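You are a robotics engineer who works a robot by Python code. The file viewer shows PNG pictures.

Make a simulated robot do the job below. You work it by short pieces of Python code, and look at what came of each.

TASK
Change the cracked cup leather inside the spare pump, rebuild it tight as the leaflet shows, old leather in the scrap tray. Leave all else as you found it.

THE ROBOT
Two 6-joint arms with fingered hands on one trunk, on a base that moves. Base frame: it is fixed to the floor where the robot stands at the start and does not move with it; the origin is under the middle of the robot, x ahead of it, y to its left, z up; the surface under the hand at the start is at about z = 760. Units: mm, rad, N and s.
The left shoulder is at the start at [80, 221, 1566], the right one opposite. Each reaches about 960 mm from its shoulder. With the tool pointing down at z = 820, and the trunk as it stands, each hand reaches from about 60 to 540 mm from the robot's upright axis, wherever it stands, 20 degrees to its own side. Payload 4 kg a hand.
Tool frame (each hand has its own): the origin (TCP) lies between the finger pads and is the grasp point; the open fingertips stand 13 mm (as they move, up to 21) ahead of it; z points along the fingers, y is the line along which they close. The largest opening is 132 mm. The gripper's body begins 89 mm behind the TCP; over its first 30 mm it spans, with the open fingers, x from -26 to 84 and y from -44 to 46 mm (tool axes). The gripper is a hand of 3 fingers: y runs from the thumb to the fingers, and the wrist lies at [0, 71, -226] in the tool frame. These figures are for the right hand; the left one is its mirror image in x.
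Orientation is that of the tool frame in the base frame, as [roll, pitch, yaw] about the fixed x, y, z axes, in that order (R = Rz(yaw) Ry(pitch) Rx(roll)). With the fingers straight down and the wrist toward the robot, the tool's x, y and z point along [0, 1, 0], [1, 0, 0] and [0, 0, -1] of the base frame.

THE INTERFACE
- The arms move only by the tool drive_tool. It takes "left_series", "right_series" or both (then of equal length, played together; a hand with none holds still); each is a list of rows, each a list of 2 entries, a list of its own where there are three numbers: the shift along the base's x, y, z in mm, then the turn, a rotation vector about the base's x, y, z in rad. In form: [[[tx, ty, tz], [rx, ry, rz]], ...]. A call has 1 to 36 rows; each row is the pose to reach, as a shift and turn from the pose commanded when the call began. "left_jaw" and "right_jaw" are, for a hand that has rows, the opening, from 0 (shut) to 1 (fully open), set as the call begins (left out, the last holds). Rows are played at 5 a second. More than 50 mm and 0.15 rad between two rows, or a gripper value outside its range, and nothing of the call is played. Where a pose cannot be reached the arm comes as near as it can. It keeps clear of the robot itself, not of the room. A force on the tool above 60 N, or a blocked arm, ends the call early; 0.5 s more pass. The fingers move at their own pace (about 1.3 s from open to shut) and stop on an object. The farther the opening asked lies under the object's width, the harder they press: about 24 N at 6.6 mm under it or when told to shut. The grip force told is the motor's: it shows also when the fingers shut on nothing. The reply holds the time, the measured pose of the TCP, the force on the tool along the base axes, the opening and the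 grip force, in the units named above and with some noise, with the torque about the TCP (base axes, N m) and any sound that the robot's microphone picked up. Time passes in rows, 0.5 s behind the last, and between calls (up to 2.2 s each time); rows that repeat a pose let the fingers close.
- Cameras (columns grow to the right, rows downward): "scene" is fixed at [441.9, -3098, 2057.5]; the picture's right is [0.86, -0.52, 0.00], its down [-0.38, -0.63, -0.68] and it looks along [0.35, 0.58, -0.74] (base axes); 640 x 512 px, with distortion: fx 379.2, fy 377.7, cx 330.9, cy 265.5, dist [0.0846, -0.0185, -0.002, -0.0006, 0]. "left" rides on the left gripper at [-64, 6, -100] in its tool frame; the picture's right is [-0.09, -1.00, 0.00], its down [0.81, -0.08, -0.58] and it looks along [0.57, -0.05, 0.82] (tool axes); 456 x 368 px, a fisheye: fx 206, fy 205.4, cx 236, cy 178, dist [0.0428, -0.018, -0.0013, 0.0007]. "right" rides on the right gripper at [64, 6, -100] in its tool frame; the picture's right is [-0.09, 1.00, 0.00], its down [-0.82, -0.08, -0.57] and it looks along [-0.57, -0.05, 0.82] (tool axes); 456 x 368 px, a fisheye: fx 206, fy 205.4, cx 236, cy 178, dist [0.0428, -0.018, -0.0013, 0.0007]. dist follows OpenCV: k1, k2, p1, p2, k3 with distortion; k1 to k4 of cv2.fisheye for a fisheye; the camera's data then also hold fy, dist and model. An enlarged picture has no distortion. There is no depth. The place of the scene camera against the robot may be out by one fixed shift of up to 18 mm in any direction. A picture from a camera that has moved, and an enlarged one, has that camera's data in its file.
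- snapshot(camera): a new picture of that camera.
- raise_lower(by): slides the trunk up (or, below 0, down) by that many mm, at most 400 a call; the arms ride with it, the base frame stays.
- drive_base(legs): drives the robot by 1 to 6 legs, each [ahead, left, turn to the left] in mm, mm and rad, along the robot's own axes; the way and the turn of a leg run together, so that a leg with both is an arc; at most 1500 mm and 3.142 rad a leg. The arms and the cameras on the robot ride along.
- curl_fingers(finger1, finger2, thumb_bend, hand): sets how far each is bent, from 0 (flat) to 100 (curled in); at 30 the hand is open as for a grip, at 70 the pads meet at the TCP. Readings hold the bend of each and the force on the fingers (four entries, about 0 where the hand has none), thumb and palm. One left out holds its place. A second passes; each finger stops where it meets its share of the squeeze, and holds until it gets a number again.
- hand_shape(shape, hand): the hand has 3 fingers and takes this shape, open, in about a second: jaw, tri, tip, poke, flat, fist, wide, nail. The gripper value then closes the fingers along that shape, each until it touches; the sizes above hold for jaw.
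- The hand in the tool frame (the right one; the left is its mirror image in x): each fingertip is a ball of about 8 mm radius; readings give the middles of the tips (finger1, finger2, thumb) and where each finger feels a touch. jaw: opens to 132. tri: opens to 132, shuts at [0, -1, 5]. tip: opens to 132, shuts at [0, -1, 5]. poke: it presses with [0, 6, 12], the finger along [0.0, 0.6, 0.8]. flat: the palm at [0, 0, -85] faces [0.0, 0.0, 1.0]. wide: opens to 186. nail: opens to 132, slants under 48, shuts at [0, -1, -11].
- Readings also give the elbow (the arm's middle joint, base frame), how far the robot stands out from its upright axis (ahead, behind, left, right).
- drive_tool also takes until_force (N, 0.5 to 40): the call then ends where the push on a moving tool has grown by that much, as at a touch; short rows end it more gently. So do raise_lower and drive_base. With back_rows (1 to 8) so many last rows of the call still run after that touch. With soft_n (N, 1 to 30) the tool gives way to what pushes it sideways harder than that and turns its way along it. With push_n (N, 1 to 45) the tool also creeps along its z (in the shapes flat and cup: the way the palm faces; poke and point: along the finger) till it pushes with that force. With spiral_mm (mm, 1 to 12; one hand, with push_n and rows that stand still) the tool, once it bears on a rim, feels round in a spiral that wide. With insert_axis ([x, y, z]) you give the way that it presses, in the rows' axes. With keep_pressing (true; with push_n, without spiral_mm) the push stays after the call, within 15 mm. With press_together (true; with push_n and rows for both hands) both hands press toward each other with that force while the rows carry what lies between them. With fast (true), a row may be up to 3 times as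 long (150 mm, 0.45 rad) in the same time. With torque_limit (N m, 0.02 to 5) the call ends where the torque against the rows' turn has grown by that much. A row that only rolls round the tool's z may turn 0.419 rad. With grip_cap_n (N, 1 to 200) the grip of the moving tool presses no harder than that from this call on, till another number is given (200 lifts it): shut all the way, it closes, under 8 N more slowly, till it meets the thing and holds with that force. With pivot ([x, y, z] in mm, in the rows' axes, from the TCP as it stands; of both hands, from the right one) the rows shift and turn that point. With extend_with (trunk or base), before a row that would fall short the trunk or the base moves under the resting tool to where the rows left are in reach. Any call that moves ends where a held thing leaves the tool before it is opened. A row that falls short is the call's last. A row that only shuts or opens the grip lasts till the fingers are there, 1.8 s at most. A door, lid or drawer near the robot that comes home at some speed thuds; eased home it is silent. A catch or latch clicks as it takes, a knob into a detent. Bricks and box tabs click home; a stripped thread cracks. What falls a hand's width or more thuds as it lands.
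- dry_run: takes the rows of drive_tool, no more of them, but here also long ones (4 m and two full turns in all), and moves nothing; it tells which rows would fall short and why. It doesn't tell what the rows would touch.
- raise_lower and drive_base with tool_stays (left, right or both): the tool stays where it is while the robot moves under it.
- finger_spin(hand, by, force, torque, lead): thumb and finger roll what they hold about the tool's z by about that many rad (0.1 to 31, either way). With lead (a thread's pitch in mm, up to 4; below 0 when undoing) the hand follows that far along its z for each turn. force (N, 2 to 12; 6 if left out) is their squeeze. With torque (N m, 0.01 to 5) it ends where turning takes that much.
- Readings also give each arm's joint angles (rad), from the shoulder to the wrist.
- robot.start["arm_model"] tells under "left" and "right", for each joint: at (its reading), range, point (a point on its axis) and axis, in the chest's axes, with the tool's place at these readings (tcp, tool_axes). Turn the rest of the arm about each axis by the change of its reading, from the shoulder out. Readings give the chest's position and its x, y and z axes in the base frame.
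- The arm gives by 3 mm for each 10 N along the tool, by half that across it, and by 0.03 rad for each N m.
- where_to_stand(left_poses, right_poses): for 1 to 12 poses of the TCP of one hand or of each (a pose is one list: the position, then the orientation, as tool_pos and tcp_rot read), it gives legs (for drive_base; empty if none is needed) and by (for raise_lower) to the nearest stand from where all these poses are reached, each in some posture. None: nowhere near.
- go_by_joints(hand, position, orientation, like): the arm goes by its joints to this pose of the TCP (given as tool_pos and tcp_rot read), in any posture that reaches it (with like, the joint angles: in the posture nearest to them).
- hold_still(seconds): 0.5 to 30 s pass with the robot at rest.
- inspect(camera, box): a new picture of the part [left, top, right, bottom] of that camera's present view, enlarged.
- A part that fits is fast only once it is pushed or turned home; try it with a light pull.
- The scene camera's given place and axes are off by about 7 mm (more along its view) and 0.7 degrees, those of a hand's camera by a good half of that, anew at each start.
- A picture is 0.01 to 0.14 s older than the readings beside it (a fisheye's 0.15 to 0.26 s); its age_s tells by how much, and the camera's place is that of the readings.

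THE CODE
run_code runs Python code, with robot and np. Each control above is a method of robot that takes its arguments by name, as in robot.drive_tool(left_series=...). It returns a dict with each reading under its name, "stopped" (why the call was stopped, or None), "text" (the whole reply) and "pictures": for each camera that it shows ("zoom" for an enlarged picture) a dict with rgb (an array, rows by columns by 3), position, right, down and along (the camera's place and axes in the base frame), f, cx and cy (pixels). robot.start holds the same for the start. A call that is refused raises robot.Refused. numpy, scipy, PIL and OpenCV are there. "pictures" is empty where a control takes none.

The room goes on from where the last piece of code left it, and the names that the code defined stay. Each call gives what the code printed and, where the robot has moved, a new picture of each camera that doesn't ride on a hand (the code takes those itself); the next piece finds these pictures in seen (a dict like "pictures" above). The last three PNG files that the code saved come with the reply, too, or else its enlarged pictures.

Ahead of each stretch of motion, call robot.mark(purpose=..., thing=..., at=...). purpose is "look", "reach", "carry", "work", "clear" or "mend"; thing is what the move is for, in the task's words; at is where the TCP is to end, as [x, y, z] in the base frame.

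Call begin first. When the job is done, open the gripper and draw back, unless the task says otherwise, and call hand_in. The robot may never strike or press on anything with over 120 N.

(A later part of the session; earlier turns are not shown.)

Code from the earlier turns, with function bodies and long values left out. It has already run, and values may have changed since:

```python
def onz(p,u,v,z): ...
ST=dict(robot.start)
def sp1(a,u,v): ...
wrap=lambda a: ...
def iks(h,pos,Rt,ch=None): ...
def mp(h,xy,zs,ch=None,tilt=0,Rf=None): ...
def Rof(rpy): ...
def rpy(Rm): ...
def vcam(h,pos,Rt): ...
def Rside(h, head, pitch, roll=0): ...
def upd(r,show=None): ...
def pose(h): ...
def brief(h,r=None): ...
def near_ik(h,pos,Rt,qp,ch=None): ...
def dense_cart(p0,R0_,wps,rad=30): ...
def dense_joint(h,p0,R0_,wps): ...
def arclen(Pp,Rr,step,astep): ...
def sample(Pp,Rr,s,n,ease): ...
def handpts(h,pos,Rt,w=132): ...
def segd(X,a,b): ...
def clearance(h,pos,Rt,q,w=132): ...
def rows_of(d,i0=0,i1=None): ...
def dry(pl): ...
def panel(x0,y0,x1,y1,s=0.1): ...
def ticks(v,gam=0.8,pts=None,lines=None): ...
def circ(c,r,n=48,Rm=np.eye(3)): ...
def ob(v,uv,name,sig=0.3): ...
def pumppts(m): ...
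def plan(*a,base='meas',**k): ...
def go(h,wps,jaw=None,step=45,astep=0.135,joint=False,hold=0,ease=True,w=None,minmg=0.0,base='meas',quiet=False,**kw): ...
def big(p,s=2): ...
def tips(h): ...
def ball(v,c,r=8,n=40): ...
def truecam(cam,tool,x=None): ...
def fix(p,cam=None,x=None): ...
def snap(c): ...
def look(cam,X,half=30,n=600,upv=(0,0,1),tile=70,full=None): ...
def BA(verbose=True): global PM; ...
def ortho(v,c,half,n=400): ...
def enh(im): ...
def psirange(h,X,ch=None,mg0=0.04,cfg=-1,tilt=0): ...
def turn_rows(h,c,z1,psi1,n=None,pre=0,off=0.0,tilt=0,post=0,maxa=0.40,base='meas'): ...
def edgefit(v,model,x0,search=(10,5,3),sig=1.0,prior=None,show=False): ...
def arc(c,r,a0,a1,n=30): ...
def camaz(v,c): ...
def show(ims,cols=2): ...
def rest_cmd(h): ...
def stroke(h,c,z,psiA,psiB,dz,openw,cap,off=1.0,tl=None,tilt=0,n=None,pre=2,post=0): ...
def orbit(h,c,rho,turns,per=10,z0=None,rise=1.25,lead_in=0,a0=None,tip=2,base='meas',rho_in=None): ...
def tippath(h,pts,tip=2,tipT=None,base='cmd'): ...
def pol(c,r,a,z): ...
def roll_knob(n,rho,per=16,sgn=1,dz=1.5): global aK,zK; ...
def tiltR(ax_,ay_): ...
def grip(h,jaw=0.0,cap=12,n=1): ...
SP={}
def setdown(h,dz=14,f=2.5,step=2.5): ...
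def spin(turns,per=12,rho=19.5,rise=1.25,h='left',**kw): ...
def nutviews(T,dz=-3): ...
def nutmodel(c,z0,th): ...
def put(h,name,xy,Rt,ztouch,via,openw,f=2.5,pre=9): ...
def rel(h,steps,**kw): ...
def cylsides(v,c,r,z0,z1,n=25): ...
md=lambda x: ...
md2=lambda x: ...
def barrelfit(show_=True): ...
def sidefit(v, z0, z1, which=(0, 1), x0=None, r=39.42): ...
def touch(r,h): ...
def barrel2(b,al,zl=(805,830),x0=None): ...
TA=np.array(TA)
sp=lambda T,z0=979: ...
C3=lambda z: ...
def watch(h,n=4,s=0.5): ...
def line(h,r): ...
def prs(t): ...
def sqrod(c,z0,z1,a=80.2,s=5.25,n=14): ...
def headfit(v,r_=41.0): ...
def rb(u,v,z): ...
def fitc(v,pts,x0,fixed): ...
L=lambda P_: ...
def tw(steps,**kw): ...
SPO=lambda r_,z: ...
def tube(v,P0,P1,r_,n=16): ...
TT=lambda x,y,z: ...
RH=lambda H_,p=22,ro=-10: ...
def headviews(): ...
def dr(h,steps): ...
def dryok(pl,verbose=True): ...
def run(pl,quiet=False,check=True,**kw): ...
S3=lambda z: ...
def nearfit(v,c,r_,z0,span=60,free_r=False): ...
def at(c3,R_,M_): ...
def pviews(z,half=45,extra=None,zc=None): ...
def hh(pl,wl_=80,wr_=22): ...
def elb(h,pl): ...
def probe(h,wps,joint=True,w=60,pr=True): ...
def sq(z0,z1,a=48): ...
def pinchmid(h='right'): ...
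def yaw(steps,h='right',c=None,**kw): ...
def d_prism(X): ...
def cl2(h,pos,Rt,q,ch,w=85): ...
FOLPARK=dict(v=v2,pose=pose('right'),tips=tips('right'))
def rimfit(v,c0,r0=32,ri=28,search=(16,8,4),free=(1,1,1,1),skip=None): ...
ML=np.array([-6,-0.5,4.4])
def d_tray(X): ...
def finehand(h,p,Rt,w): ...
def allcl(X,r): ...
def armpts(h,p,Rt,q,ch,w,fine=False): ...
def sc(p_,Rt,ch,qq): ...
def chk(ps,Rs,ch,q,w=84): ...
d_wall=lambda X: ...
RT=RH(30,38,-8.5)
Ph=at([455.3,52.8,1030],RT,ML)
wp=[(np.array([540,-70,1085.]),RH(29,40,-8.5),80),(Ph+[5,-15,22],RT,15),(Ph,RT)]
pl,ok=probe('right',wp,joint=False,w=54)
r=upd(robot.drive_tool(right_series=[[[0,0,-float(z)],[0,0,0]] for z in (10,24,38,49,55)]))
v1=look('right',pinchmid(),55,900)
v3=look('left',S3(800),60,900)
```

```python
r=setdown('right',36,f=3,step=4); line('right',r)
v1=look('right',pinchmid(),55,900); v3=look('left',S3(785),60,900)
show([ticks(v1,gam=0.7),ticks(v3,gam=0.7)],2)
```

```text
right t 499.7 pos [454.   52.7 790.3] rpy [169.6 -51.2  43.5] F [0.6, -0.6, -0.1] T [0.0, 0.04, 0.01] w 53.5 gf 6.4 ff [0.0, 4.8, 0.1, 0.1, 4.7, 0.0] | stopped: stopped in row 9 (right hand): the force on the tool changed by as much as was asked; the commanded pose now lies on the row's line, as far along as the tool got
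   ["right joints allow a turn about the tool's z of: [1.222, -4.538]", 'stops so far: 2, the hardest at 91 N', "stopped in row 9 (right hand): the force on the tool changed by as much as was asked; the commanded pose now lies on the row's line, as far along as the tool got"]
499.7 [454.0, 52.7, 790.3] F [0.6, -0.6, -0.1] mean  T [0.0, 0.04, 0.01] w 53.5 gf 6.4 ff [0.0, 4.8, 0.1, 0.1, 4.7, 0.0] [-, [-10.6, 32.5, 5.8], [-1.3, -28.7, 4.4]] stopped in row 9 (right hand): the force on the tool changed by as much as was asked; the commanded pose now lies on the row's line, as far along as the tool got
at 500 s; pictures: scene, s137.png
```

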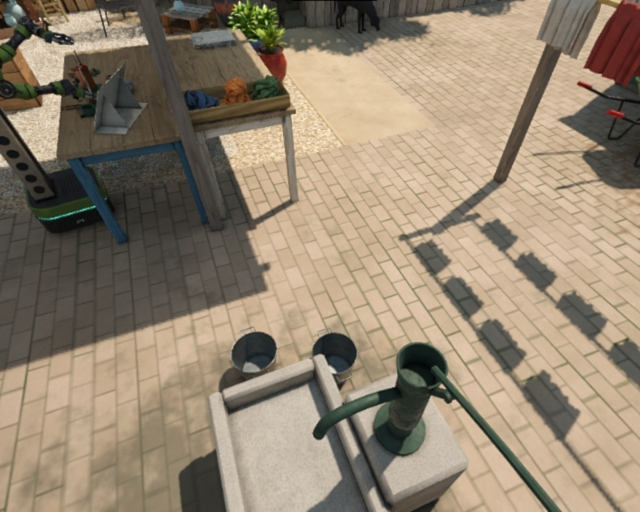

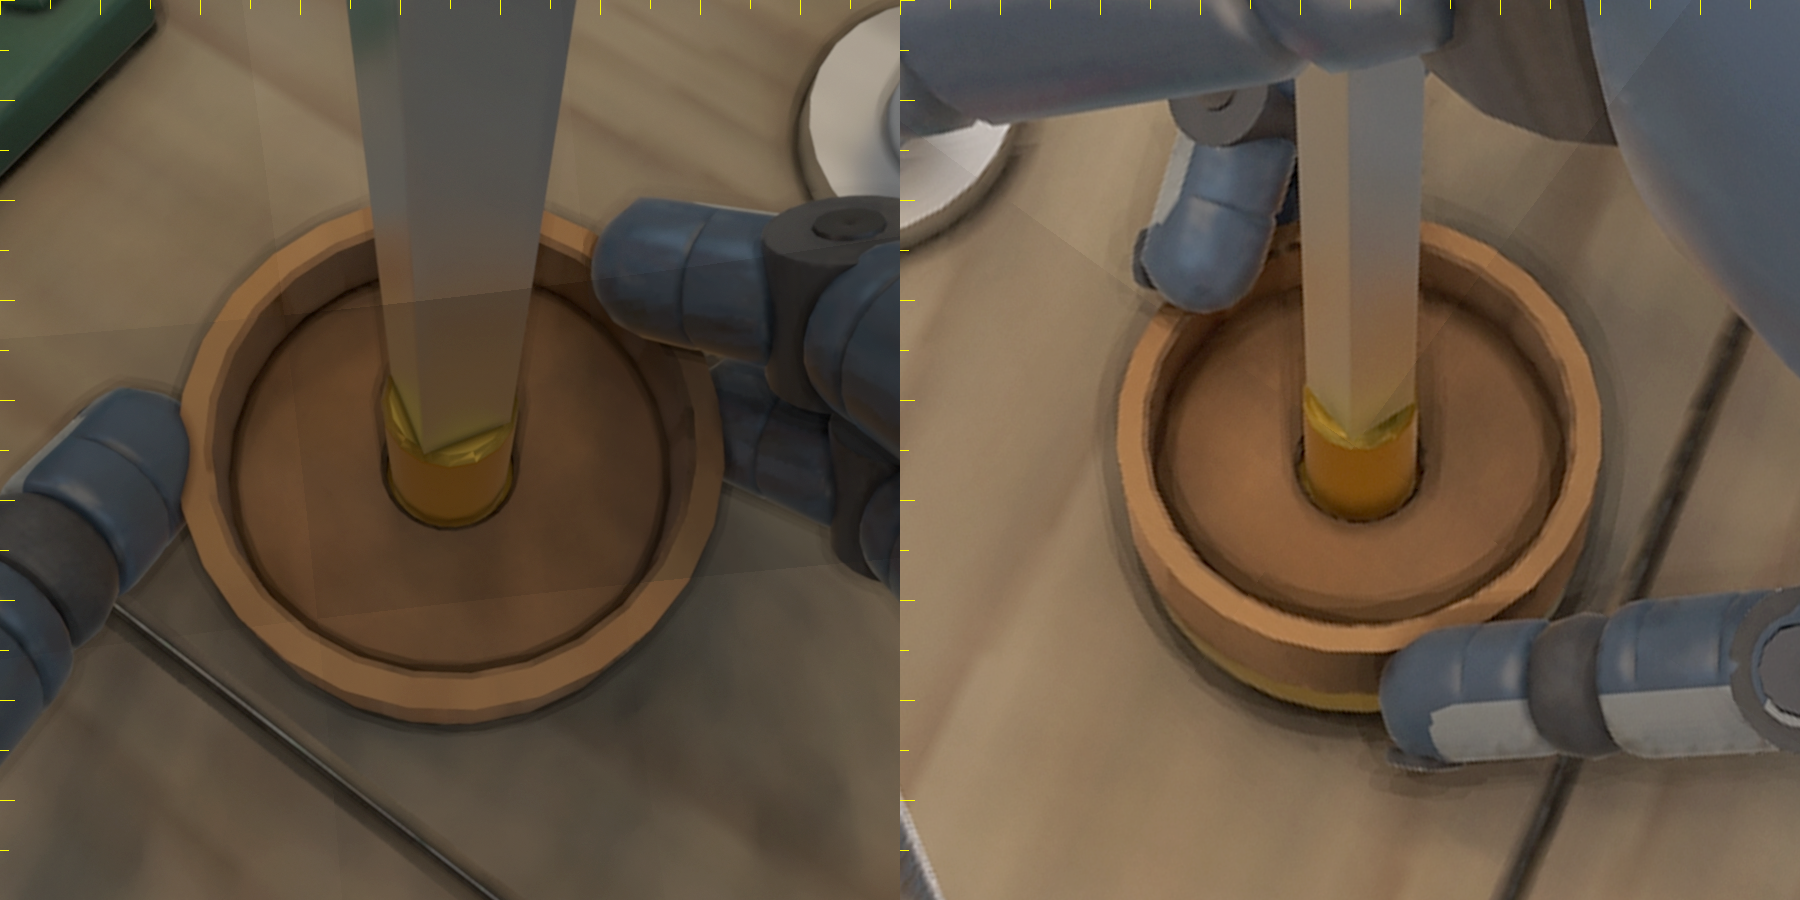

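```python
robot.mark(purpose='clear',thing='new cup leather',at=[427,37,817])
r=upd(robot.drive_tool(right_series=[[[0,0,0],[0,0,0]]],right_jaw=72/132,grip_cap_n=200)); line('right',r)
NEWL=look('right',S3(785),55,900)
RFo=RH(28,37,-12); MF2=np.array([-5.7,-0.2,5.0]); FC=np.array([544.9,4.0,779.5])
print(SP['follower'][0]+SP['follower'][1]@MF2)
FC=SP['follower'][0]+SP['follower'][1]@MF2; pgF=at(FC,RFo,MF2)
robot.mark(purpose='reach',thing='follower',at=list(pgF))
p_,R_=pose('right')
wp=[(p_+[-4,-2,16],R_,8),(np.array([426,34,820.]),RFo,20),(np.array([468,-42,832.]),RFo,40),(pgF+[-8,-8,24],RFo)]
pl=plan(right=wp,step=10,w=72,verbose=False); print([int((segd(finehand('right',p1,R1,72)[0],S3(760),S3(993))-finehand('right',p1,R1,72)[1]-7).min()) for p1,R1 in zip(pl['right']['P'],pl['right']['R'])])
pl,ok=probe('right',wp,joint=False,w=72)
show([ticks(NEWL,gam=0.7)],1)
```

```text
500.9 [453.8, 52.7, 790.3] F [0.1, -0.1, 0.2] mean [0.01, 0.14, 0.15] T [-0.04, 0.03, 0.0] w 71.2 gf 0.0 ff [0.0, 0.0, 0.1, 0.0, 0.0, 0.0]   
[545.03   3.94 780.22]
[15, 19, 25, 26, 32, 29, 24, 20, 19, 21, 23, 26, 28, 29, 27, 24, 20, 16, 14, 15, 15]
  ok 6 {'pump': 105, 'rod': 151, 'rodA': 79, 'rodB': 194, 'knob': 427, 'head': 31, 'piston': 15, 'table': 32, 'leaflet': 29} 0.82
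at 501 s; pictures: scene, s138.png
```

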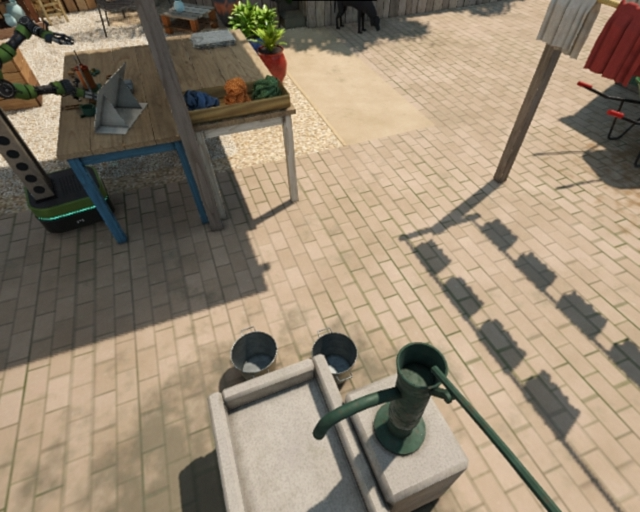

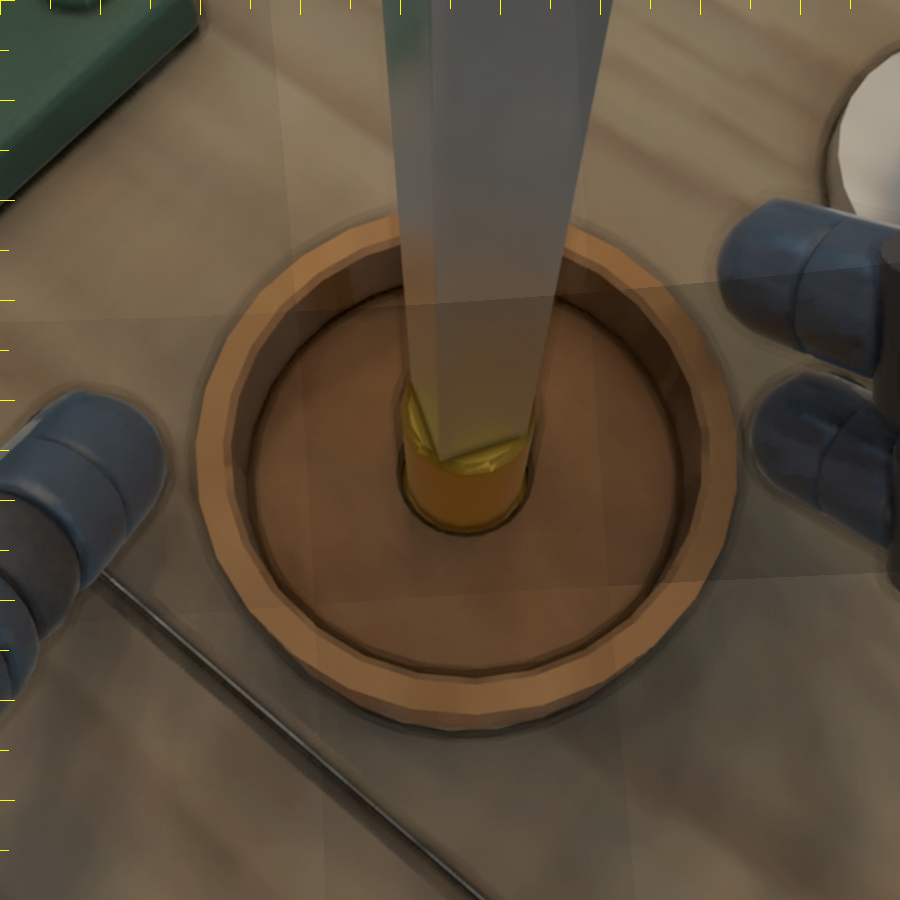

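```python
r=go('right',wp,step=30)
v1=look('right',[546,4,780],45,900)
def hubfit(v,c0,search=(12,6,3),free=(1,1,1),R_=None):
    t=np.linspace(0,2*np.pi,60,endpoint=False)
    def model(x): return [np.c_[x[0]+r_*np.cos(t),x[1]+r_*np.sin(t),x[2]+0*t] for r_ in (14.15,8.9)]
    return edgefit(v,model,c0,search=search,prior=[100 if f else 1e-3 for f in free])
x,e=hubfit(v1,[546,4,784.5]); print(x,e)
show([ticks(v1,lines=[circ(x,14.15),circ(x,8.9),circ(x-[0,0,15],26)])],1)
```

```text
right rows 8 min margin 0.82@4 max dq 0.11 q [-0.23 -0.05  0.    1.48  0.97 -1.13  0.46] {'head': 32, 'piston': 15, 'table': 29, 'leaflet': 30}
right t 503.6 pos [535.8  -2.3 811.7] rpy [164.4 -51.2  47.6] F [0.1, -0.1, -0.4] T [-0.03, -0.01, 0.01] w 71.6 gf 0.0 ff [0.0, 0.0, 0.0, 0.1, 0.0, 0.1] | stopped: None
   ["right joints allow a turn about the tool's z of: [1.745, -4.189]", 'stops so far: 2, the hardest at 91 N']
[542.79   2.17 790.34] 0.5020416391878855
at 504 s; pictures: scene, s139.png
```

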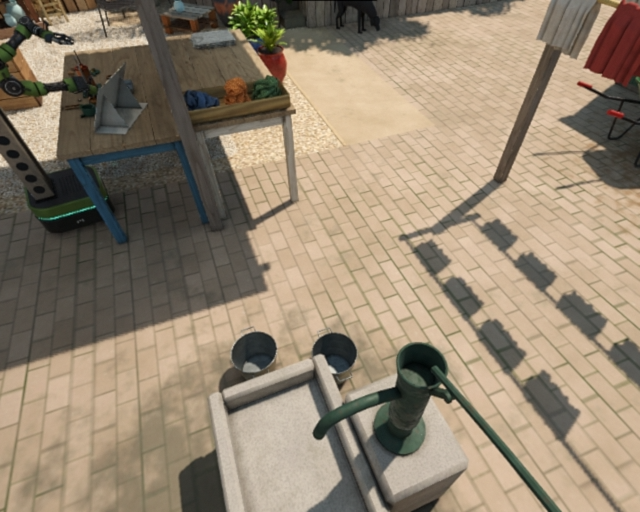

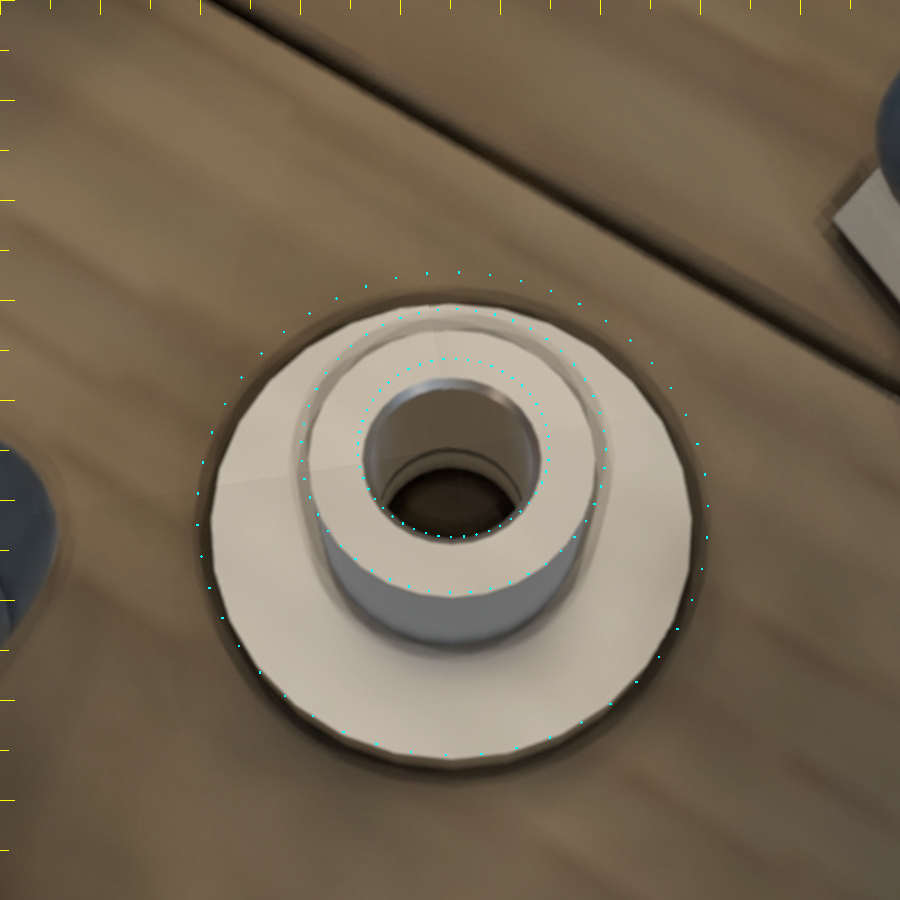

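```python
f=fix(v1)
for z in (782,784.5): print(onz(f,452,462,z), np.linalg.norm(onz(f,309,463,z)-onz(f,595,463,z)), np.linalg.norm(onz(f,212,525,z-15)-onz(f,692,525,z-15)),onz(f,452,531,z-15))
c=onz(f,452,462,783.5); FC2=np.array([c[0],c[1],779.2]); pgF=at(FC2,RFo,MF2); print(pgF)
r=go('right',[(pgF+[0,0,9],RFo,5),(pgF,RFo)],jaw=42/132,step=12,hold=1); print(tips('right'),pinchmid())
v1=look('right',FC2,45,900); show([ticks(v1,lines=[circ([*c[:2],783.5],14.15),circ([*c[:2],783.5],8.9)]+[ball(v1,t) for t in tips('right')])],1)
```

```text
[544.17   2.88 782.  ] 28.109793482706593 51.274899429333885 [542.2    1.95 767.  ]
[543.29   2.51 784.5 ] 27.625254895482747 50.47389845246108 [541.44   1.62 769.5 ]
[542.64   3.24 786.7 ]
right rows 5 min margin 0.89@0 max dq 0.05 q [-0.24 -0.01  0.    1.36  1.   -1.07  0.39] {'head': 27, 'piston': 24, 'table': 10, 'leaflet': 26}
right t 504.9 pos [542.    1.1 786.3] rpy [164.4 -51.3  47.6] F [-0.6, 0.5, -0.1] T [-0.01, -0.02, 0.04] w 41.6 gf 0.0 ff [0.1, 0.1, 0.0, 0.0, 0.0, 0.1] | stopped: None
   ["right joints allow a turn about the tool's z of: [1.571, -4.189]", 'stops so far: 2, the hardest at 91 N']
[[567.37 -14.08 797.83]
 [556.45 -26.29 778.15]
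 [528.64  25.59 778.66]] [542.55  -0.35 778.4 ]
at 505 s; pictures: scene, s140.png
```

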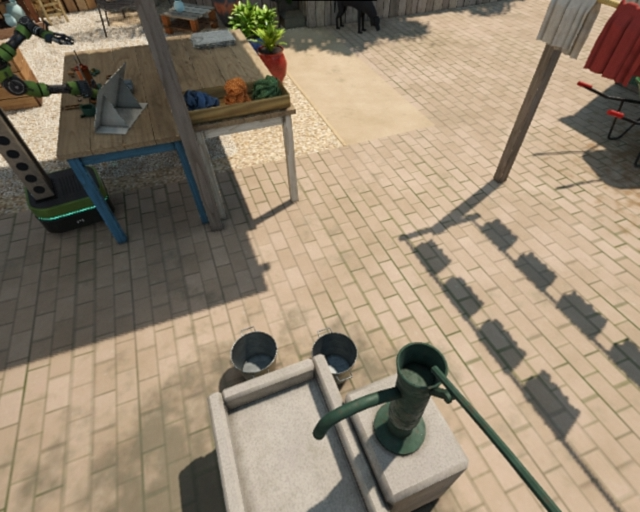

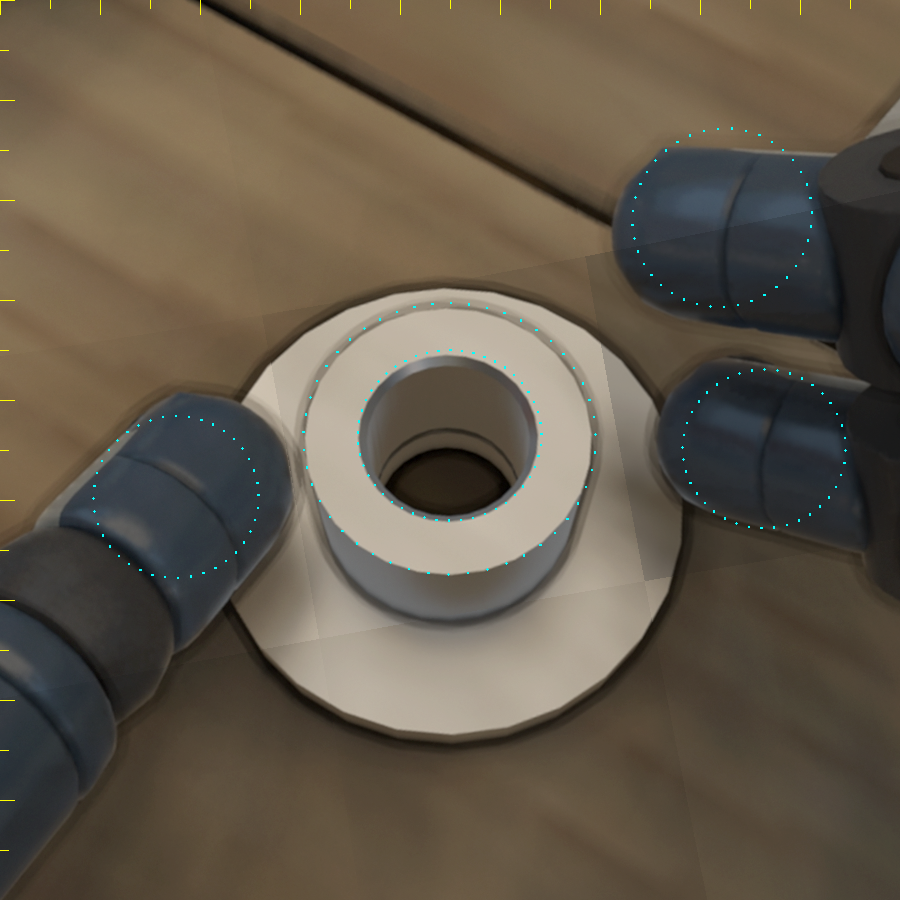

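```python
r=upd(robot.drive_tool(right_series=[[[0.7,2.6,-0.3],[0,0,0]]]*4,right_jaw=16/132,grip_cap_n=12)); line('right',r); print(tips('right'),pinchmid())
v1=look('right',pinchmid()-[0,0,10],50,800); show([ticks(v1),ticks(FOLPARK['v'])],2)
```

```text
506.2 [543.4, 5.0, 786.9] F [0.6, 0.0, -0.1] mean [-0.14, 0.09, 0.19] T [-0.04, -0.02, 0.0] w 19.6 gf 12.3 ff [0.0, 8.0, 0.0, 0.0, 8.4, 0.0] [-, [-9.9, 12.8, 4.9], [-2.5, -9.8, 2.8]]  
[[554.25   4.9  796.61]
 [554.41 -14.53 776.51]
 [536.59  19.25 783.03]] [545.5    2.36 779.77]
at 506 s; pictures: scene, s141.png
```

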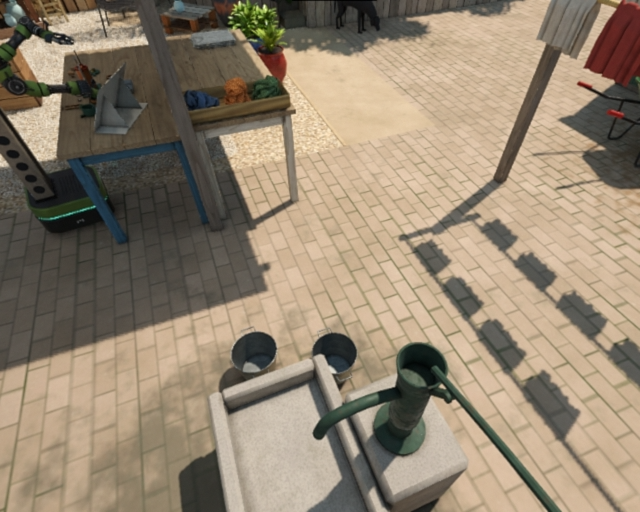

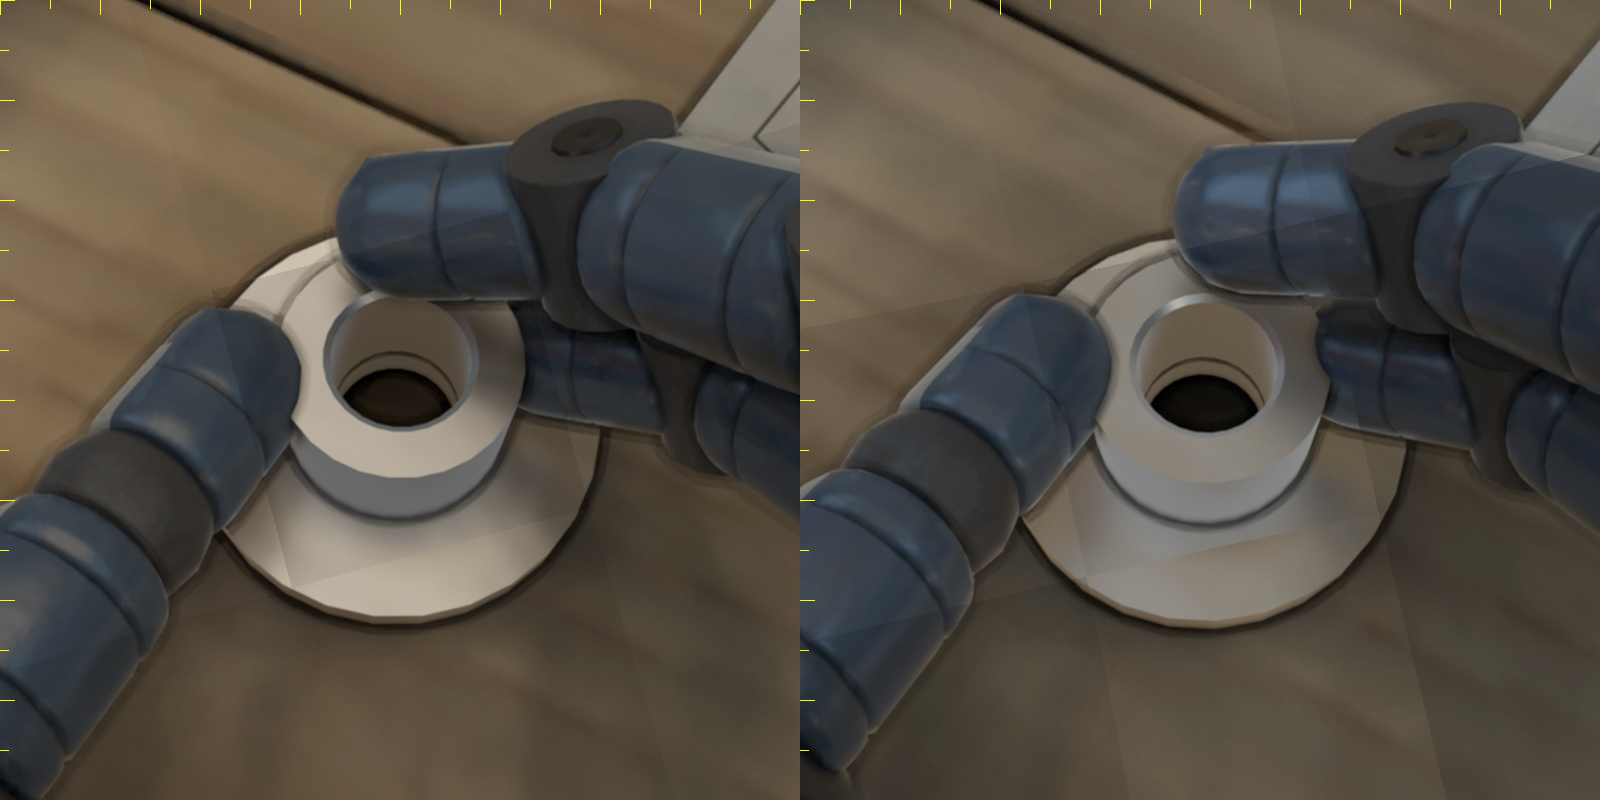

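```python
print(r['text'])
```

```text
t: 506.2
left_tool_pos: [476.8, 197.4, 1080.8]
left_tcp_rot: [-3.138, 1.219, 2.791]
left_contact_force: [0.1, 0.0, 0.3]
left_mean force: [0.11, 0.05, 0.16]
left_torque: [0.0, 0.01, -0.03]
left_grip_width: 25.6
left_gripper_force: 0.1
left_shape: jaw
left_bend: [62.0, 62.0, 62.0]
left_finger forces: [0.1, 0.0, 0.0, 0.1, 0.0, 0.0]
left_fingertips: [[-12.4, 21.3, 4.4], [11.7, 21.0, 5.3], [-0.2, -22.5, 4.5]]
left_joint angles: [0.49, -0.3, 0.0, 2.299, 1.328, -1.681, 0.646]
left_elbow: [11.1, 182.3, 1052.5]
right_tool_pos: [543.4, 5.0, 786.9]
right_tcp_rot: [2.865, -0.895, 0.832]
right_contact_force: [0.6, 0.0, -0.1]
right_mean force: [-0.14, 0.09, 0.19]
right_torque: [-0.04, -0.02, 0.0]
right_grip_width: 19.6
right_gripper_force: 12.3
right_shape: jaw
right_bend: [71.0, 63.0, 64.0]
right_finger forces: [0.0, 8.0, 0.0, 0.0, 8.4, 0.0]
right_fingertips: [[12.1, 7.9, 1.8], [-12.5, 20.2, 6.8], [0.7, -16.0, 2.8]]
right_touch: [-, [-9.9, 12.8, 4.9], [-2.5, -9.8, 2.8]]
right_joint angles: [-0.248, -0.019, 0.0, 1.374, 0.995, -1.07, 0.398]
right_elbow: [105.7, -216.1, 1042.5]
right joints allow a turn about the tool's z of: [1.571, -4.189]
trunk travel left (down, up): [-674.0, 166.0]
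robot x, y, heading: [-2.6, -3.4, -0.008]
stands out: [573.0, 290.0, 402.0, 307.0]
chest position: [-0.4, -2.0, 1420.7]
chest axes: [[1.0, -0.0029, -0.0012], [0.0029, 1.0, -0.0003], [0.0013, 0.0003, 1.0]]
stops so far: 2, the hardest at 91 N
at 506 s; pictures: none, as the robot has not moved
```

```python
robot.mark(purpose='reach',thing='follower',at=list(pose('right')[0]))
r=upd(robot.curl_fingers(finger1=62,hand='right')); line('right',r); print(ST['right_bend'],ST['right_fingertips'],tips('right'),pinchmid())
v1=look('right',pinchmid()-[0,0,10],50,800); show([ticks(v1)],1)
```

```text
507.1 [543.5, 5.0, 786.8] F [-1.1, -0.3, 0.5] mean [-0.43, -0.02, 0.12] T [-0.04, -0.01, 0.05] w 24.6 gf 8.5 ff [0.1, 8.0, 0.0, 0.0, 8.1, 0.0] [-, [-10.0, 14.3, 4.9], [-1.3, -10.4, 3.0]]  
[62.0, 63.0, 64.0] [[12.1, 21.6, 4.5], [-12.1, 19.0, 3.9], [0.1, -18.0, 2.7]] [[564.04  -5.13 797.22]
 [551.95 -14.45 778.26]
 [535.23  20.54 782.18]] [543.59   3.05 780.22]
at 507 s; pictures: scene, s142.png
```

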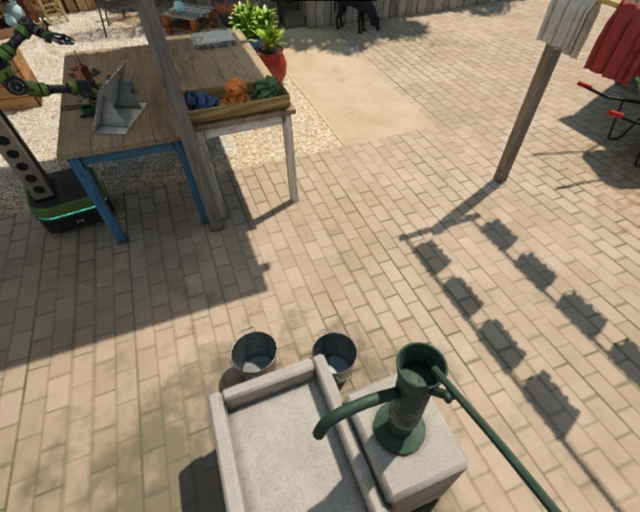

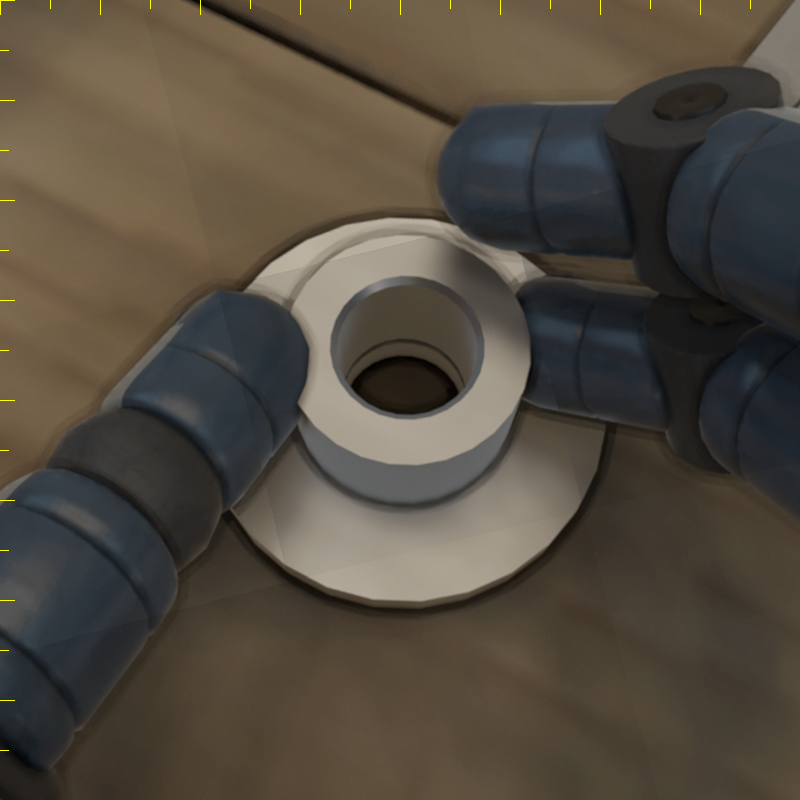

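```python
pF,RF_=pose('right'); hubc=np.array([544.3,2.6,779.5]); hubc[:2]=onz(fix(v1),408,347,782.5)[:2]; print(hubc)
MF3=RF_.T@(hubc-pF); print(MF3)
robot.mark(purpose='carry',thing='follower',at=[454,53,803])
Ph=at([453.6,52.8,1025],RF_,MF3); print(Ph)
wp=[(np.array([540,2,1038.]),RF_,45),(Ph+[0,0,4],RF_,3),(Ph,RF_)]
pl,ok=probe('right',wp,joint=False,w=24); print(min(hh(pl,26,24))); assert ok
r=go('right',wp); line('right',r)
v1=look('right',pinchmid()-[0,0,10],55,900); v3=look('left',S3(1005),60,900); v5=look('left',S3(880),130,900)
show([ticks(v1,gam=0.8,pts=[S3(993)],lines=[circ(S3(788.5),32)]),ticks(v3,gam=0.8,pts=[S3(993)]),ticks(v5)],3)
```

```text
[545.97   2.88 779.5 ]
[-5.64  1.86  5.35]
[ 451.13   54.92 1032.3 ]
  ok 9 {'pump': 157, 'rod': 207, 'rodA': 88, 'rodB': 203, 'knob': 494, 'head': 46, 'piston': 20, 'table': 33, 'leaflet': 45} 0.32
84
right rows 9 min margin 0.32@8 max dq 0.16 q [-0.5  -0.16  0.    2.25  0.69 -1.38  1.15] {'head': 46, 'piston': 20, 'table': 33, 'leaflet': 45}
right t 509.4 pos [ 451.2   52.4 1031.9] rpy [164.3 -51.2  47.4] F [0.0, -0.4, -2.1] T [-0.04, -0.01, 0.01] w 24.6 gf 8.4 ff [0.2, 8.3, 0.0, 0.1, 8.0, 0.0] | stopped: None
   ["right joints allow a turn about the tool's z of: [1.222, -4.538]", 'stops so far: 2, the hardest at 91 N']
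509.4 [451.2, 52.4, 1031.9] F [0.0, -0.4, -2.1] mean  T [-0.04, -0.01, 0.01] w 24.6 gf 8.4 ff [0.2, 8.3, 0.0, 0.1, 8.0, 0.0] [-, [-10.7, 13.9, 5.0], [-1.4, -9.9, 3.4]]  
scaled 0.7222222222222222
at 509 s; pictures: scene, s143.png
```

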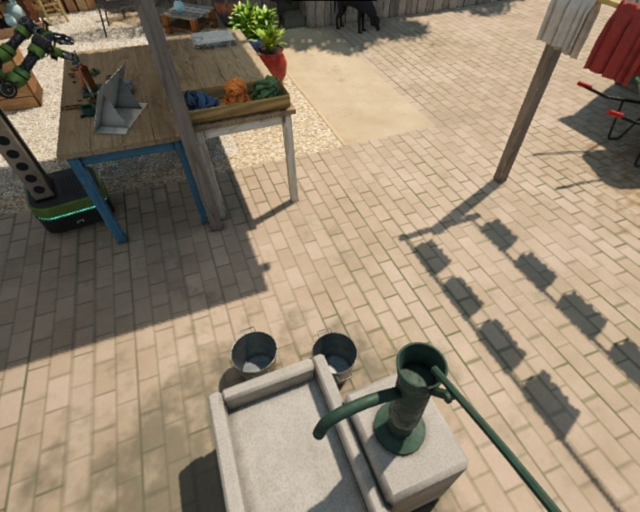

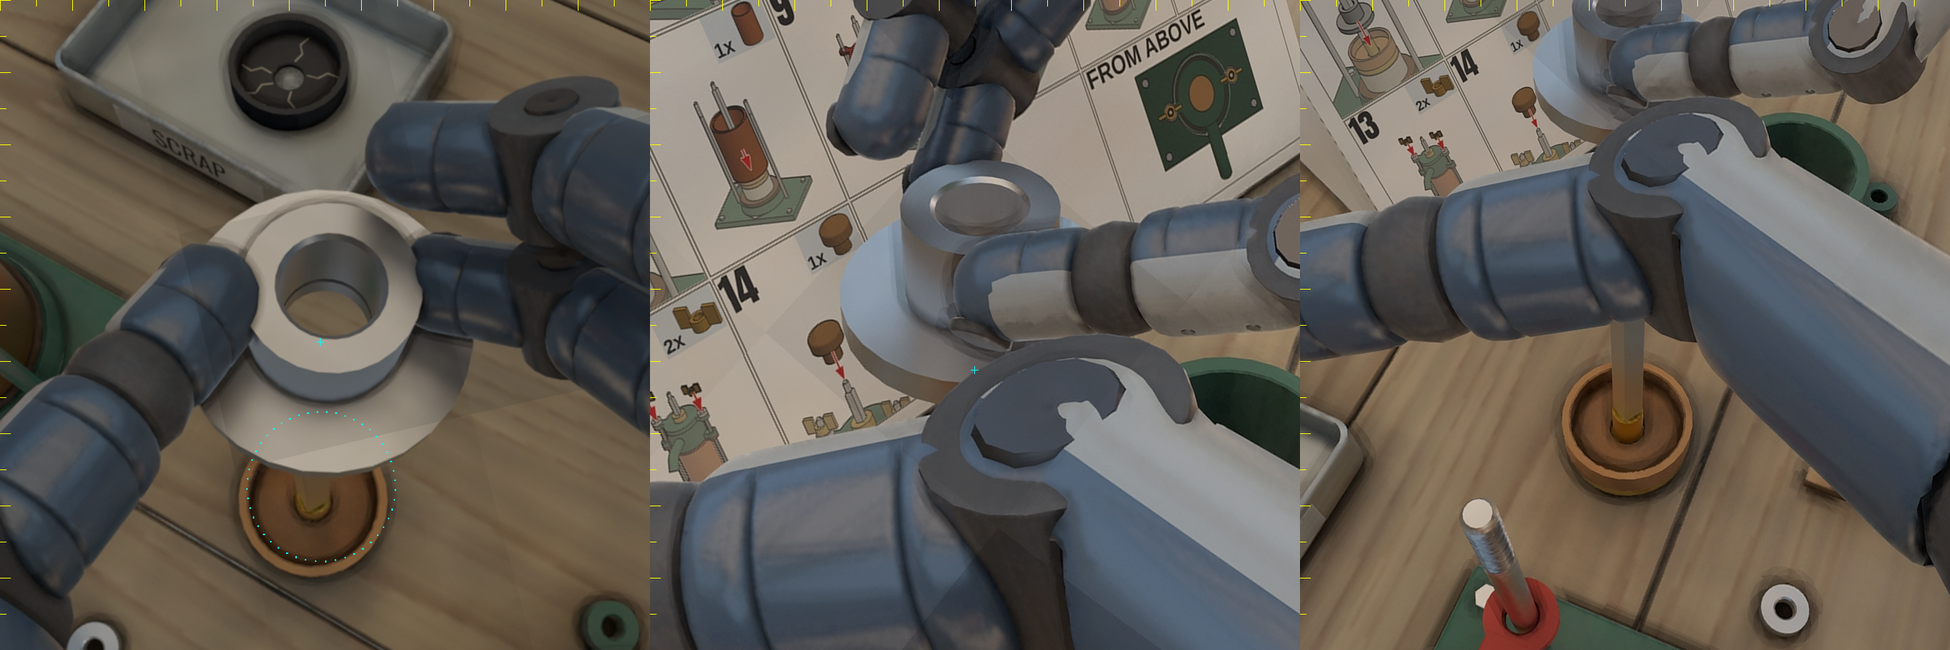

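```python
r=upd(robot.drive_tool(right_series=[[[-0.3,2.8,-z],[0,0,0]] for z in (3.,8.,13.,18.,22.)],until_force=2)); line('right',r)
v1=look('right',pinchmid()-[0,0,5],28,900); v3=look('left',S3(995),45,900); v5=look('right',S3(800),60,900)
show([ticks(v1,gam=0.8,pts=[S3(993)]),ticks(v3,gam=0.8,pts=[S3(993)]),ticks(v5,lines=[circ(S3(788.5),32)])],3)
```

```text
510.9 [450.4, 57.1, 1010.4] F [0.9, -0.6, -0.4] mean  T [0.0, 0.01, 0.0] w 24.6 gf 8.6 ff [0.0, 8.4, 0.0, 0.0, 8.0, 0.0] [-, [-9.2, 13.7, 4.7], [-1.9, -10.8, 2.2]]  
scaled 0.7222222222222222
at 511 s; pictures: scene, s144.png
```

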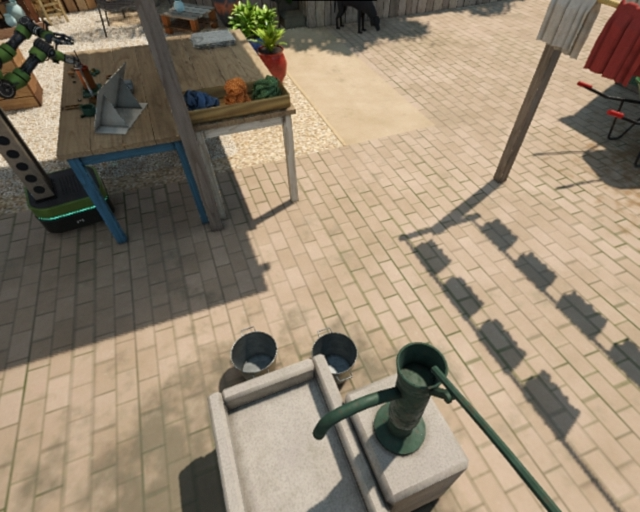

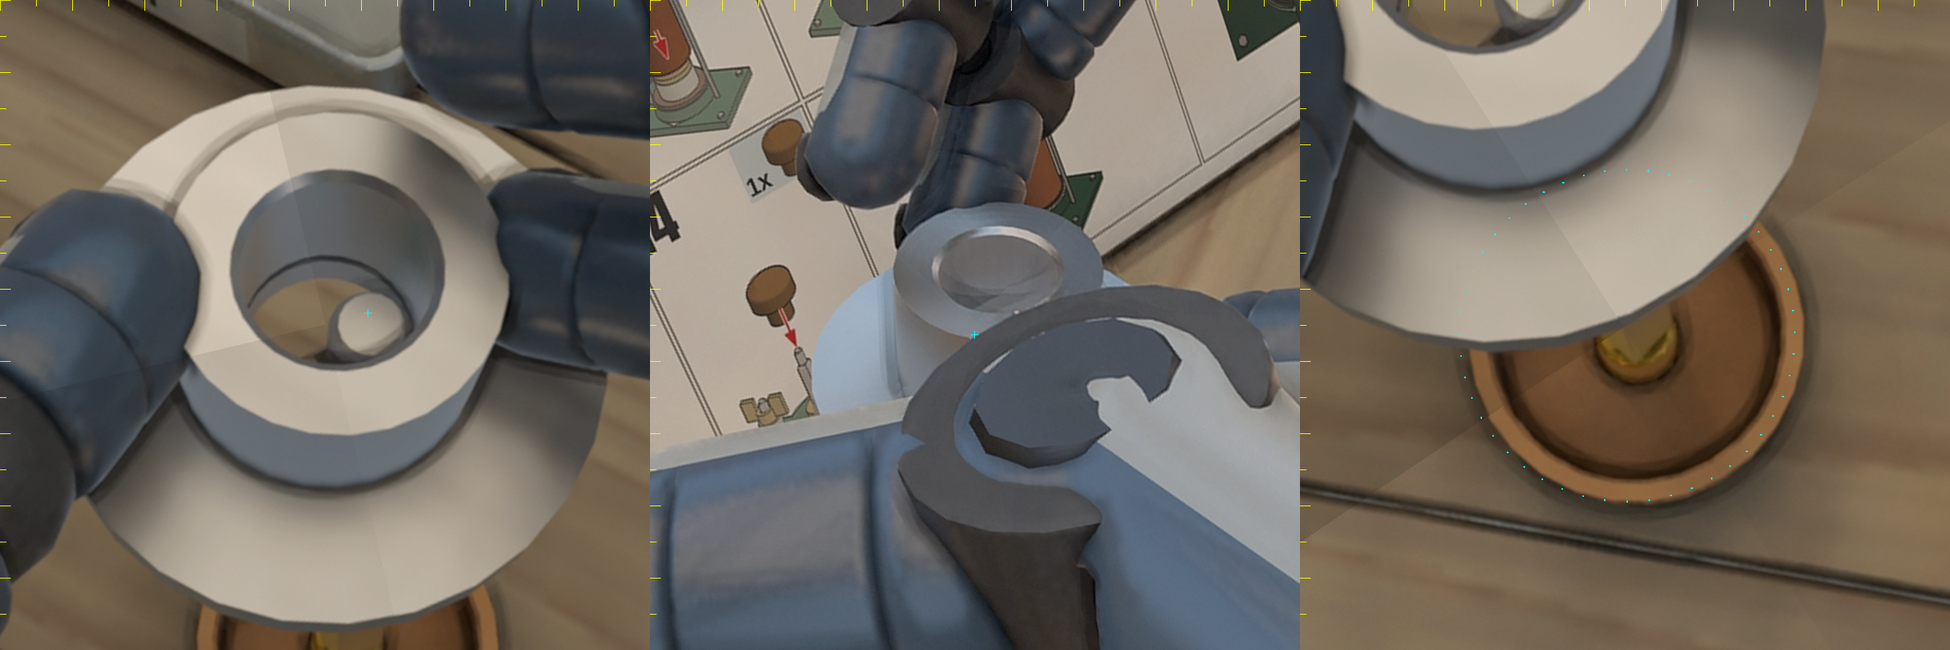

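```python
r=upd(robot.drive_tool(right_series=[[[1.2,-2.6,-1.0],[0,0,0]],[[1.2,-2.6,-2.5],[0,0,0]]],until_force=2)); line('right',r)
v1=look('right',pinchmid()-[0,0,5],28,900); v3=look('left',S3(995),45,900)
show([ticks(v1,gam=0.8,pts=[S3(993)]),ticks(v3,gam=0.8,pts=[S3(993)])],2)
```

```text
511.7 [452.2, 54.3, 1007.4] F [-0.3, 0.2, -2.2] mean  T [0.03, 0.0, -0.02] w 24.6 gf 7.8 ff [0.0, 8.2, 0.1, 0.1, 8.2, 0.0] [-, [-10.4, 14.2, 5.0], [-1.9, -10.3, 2.9]]
at 512 s; pictures: scene, s145.png
```

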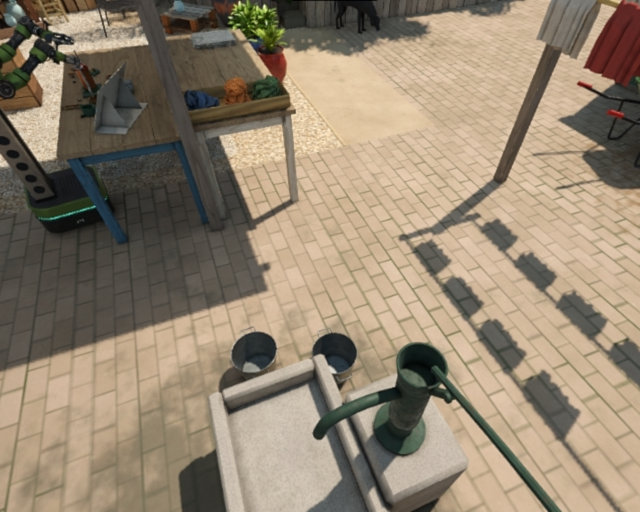

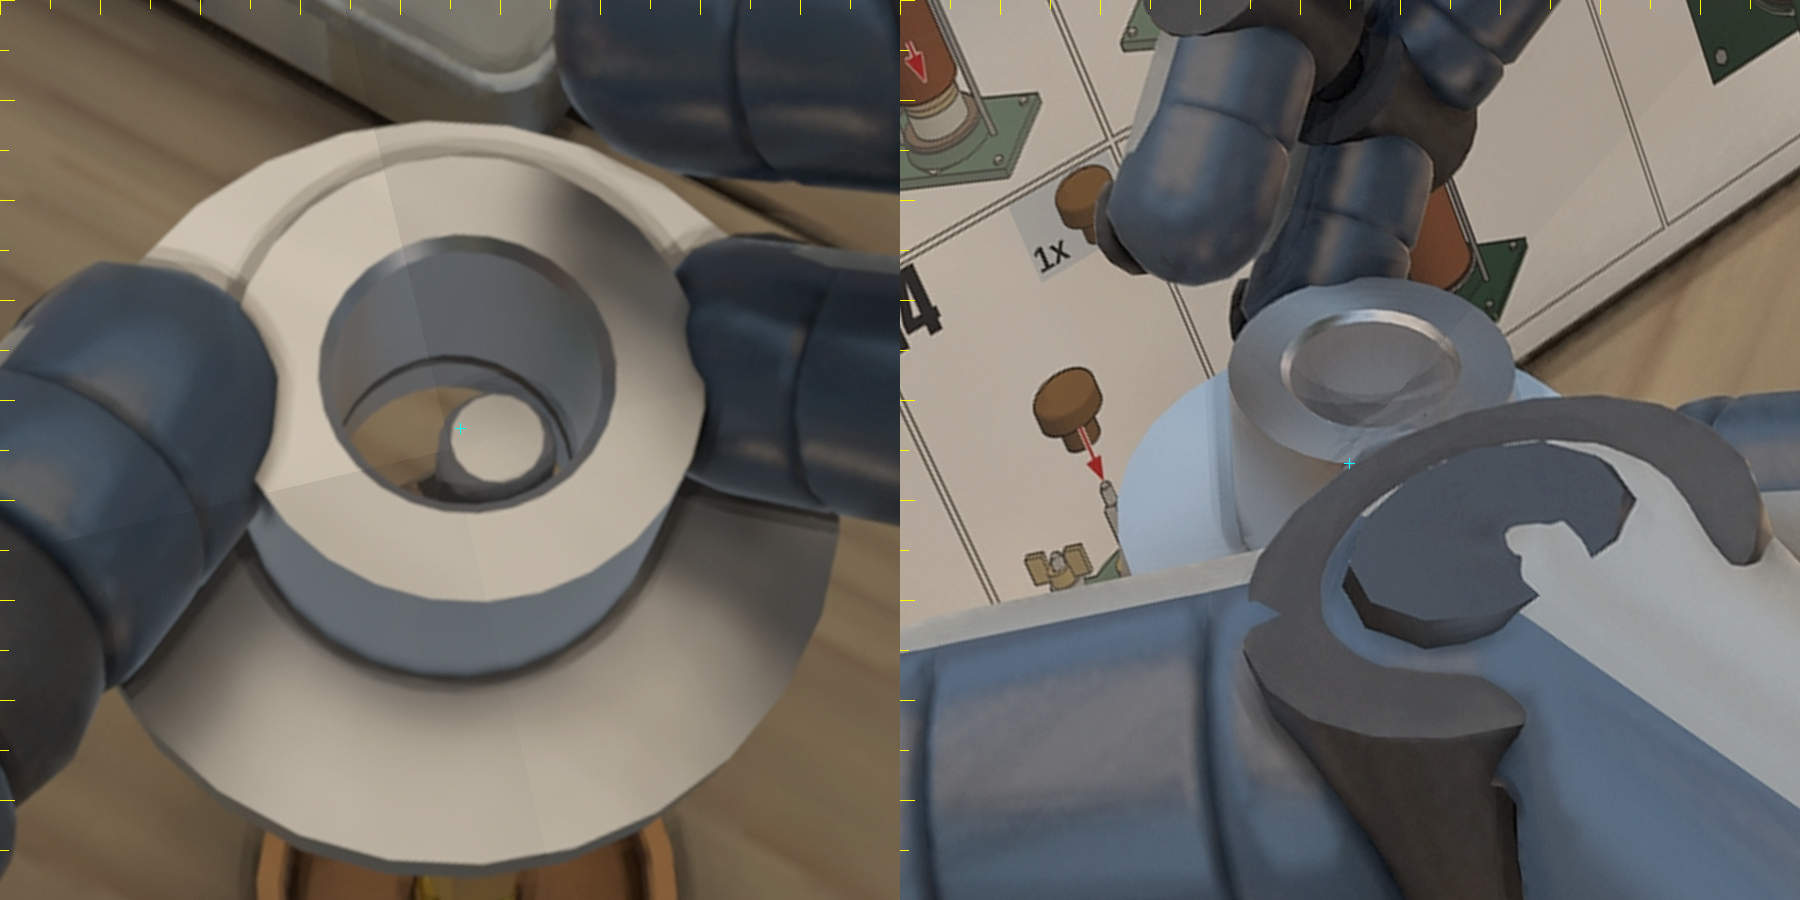

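```python
r=upd(robot.drive_tool(right_series=[[[0.6,-2.3,-0.5],[0,0,0]]]+[[[0.6,-2.3,-z],[0,0,0]] for z in (2.,4.5,7.,10.,14.)],until_force=2)); line('right',r)
v1=look('right',pinchmid()-[0,0,5],28,900); v3=look('left',S3(995),45,900)
show([ticks(v1,gam=0.8,pts=[S3(993)]),ticks(v3,gam=0.8,pts=[S3(993)])],2)
```

```text
513.3 [452.9, 51.4, 992.8] F [0.4, 0.3, -2.1] mean  T [0.02, 0.02, 0.02] w 24.6 gf 8.5 ff [0.0, 8.3, 0.1, 0.0, 8.2, 0.0] [-, [-10.1, 14.0, 5.4], [-1.6, -9.6, 3.7]]
at 513 s; pictures: scene, s146.png
```

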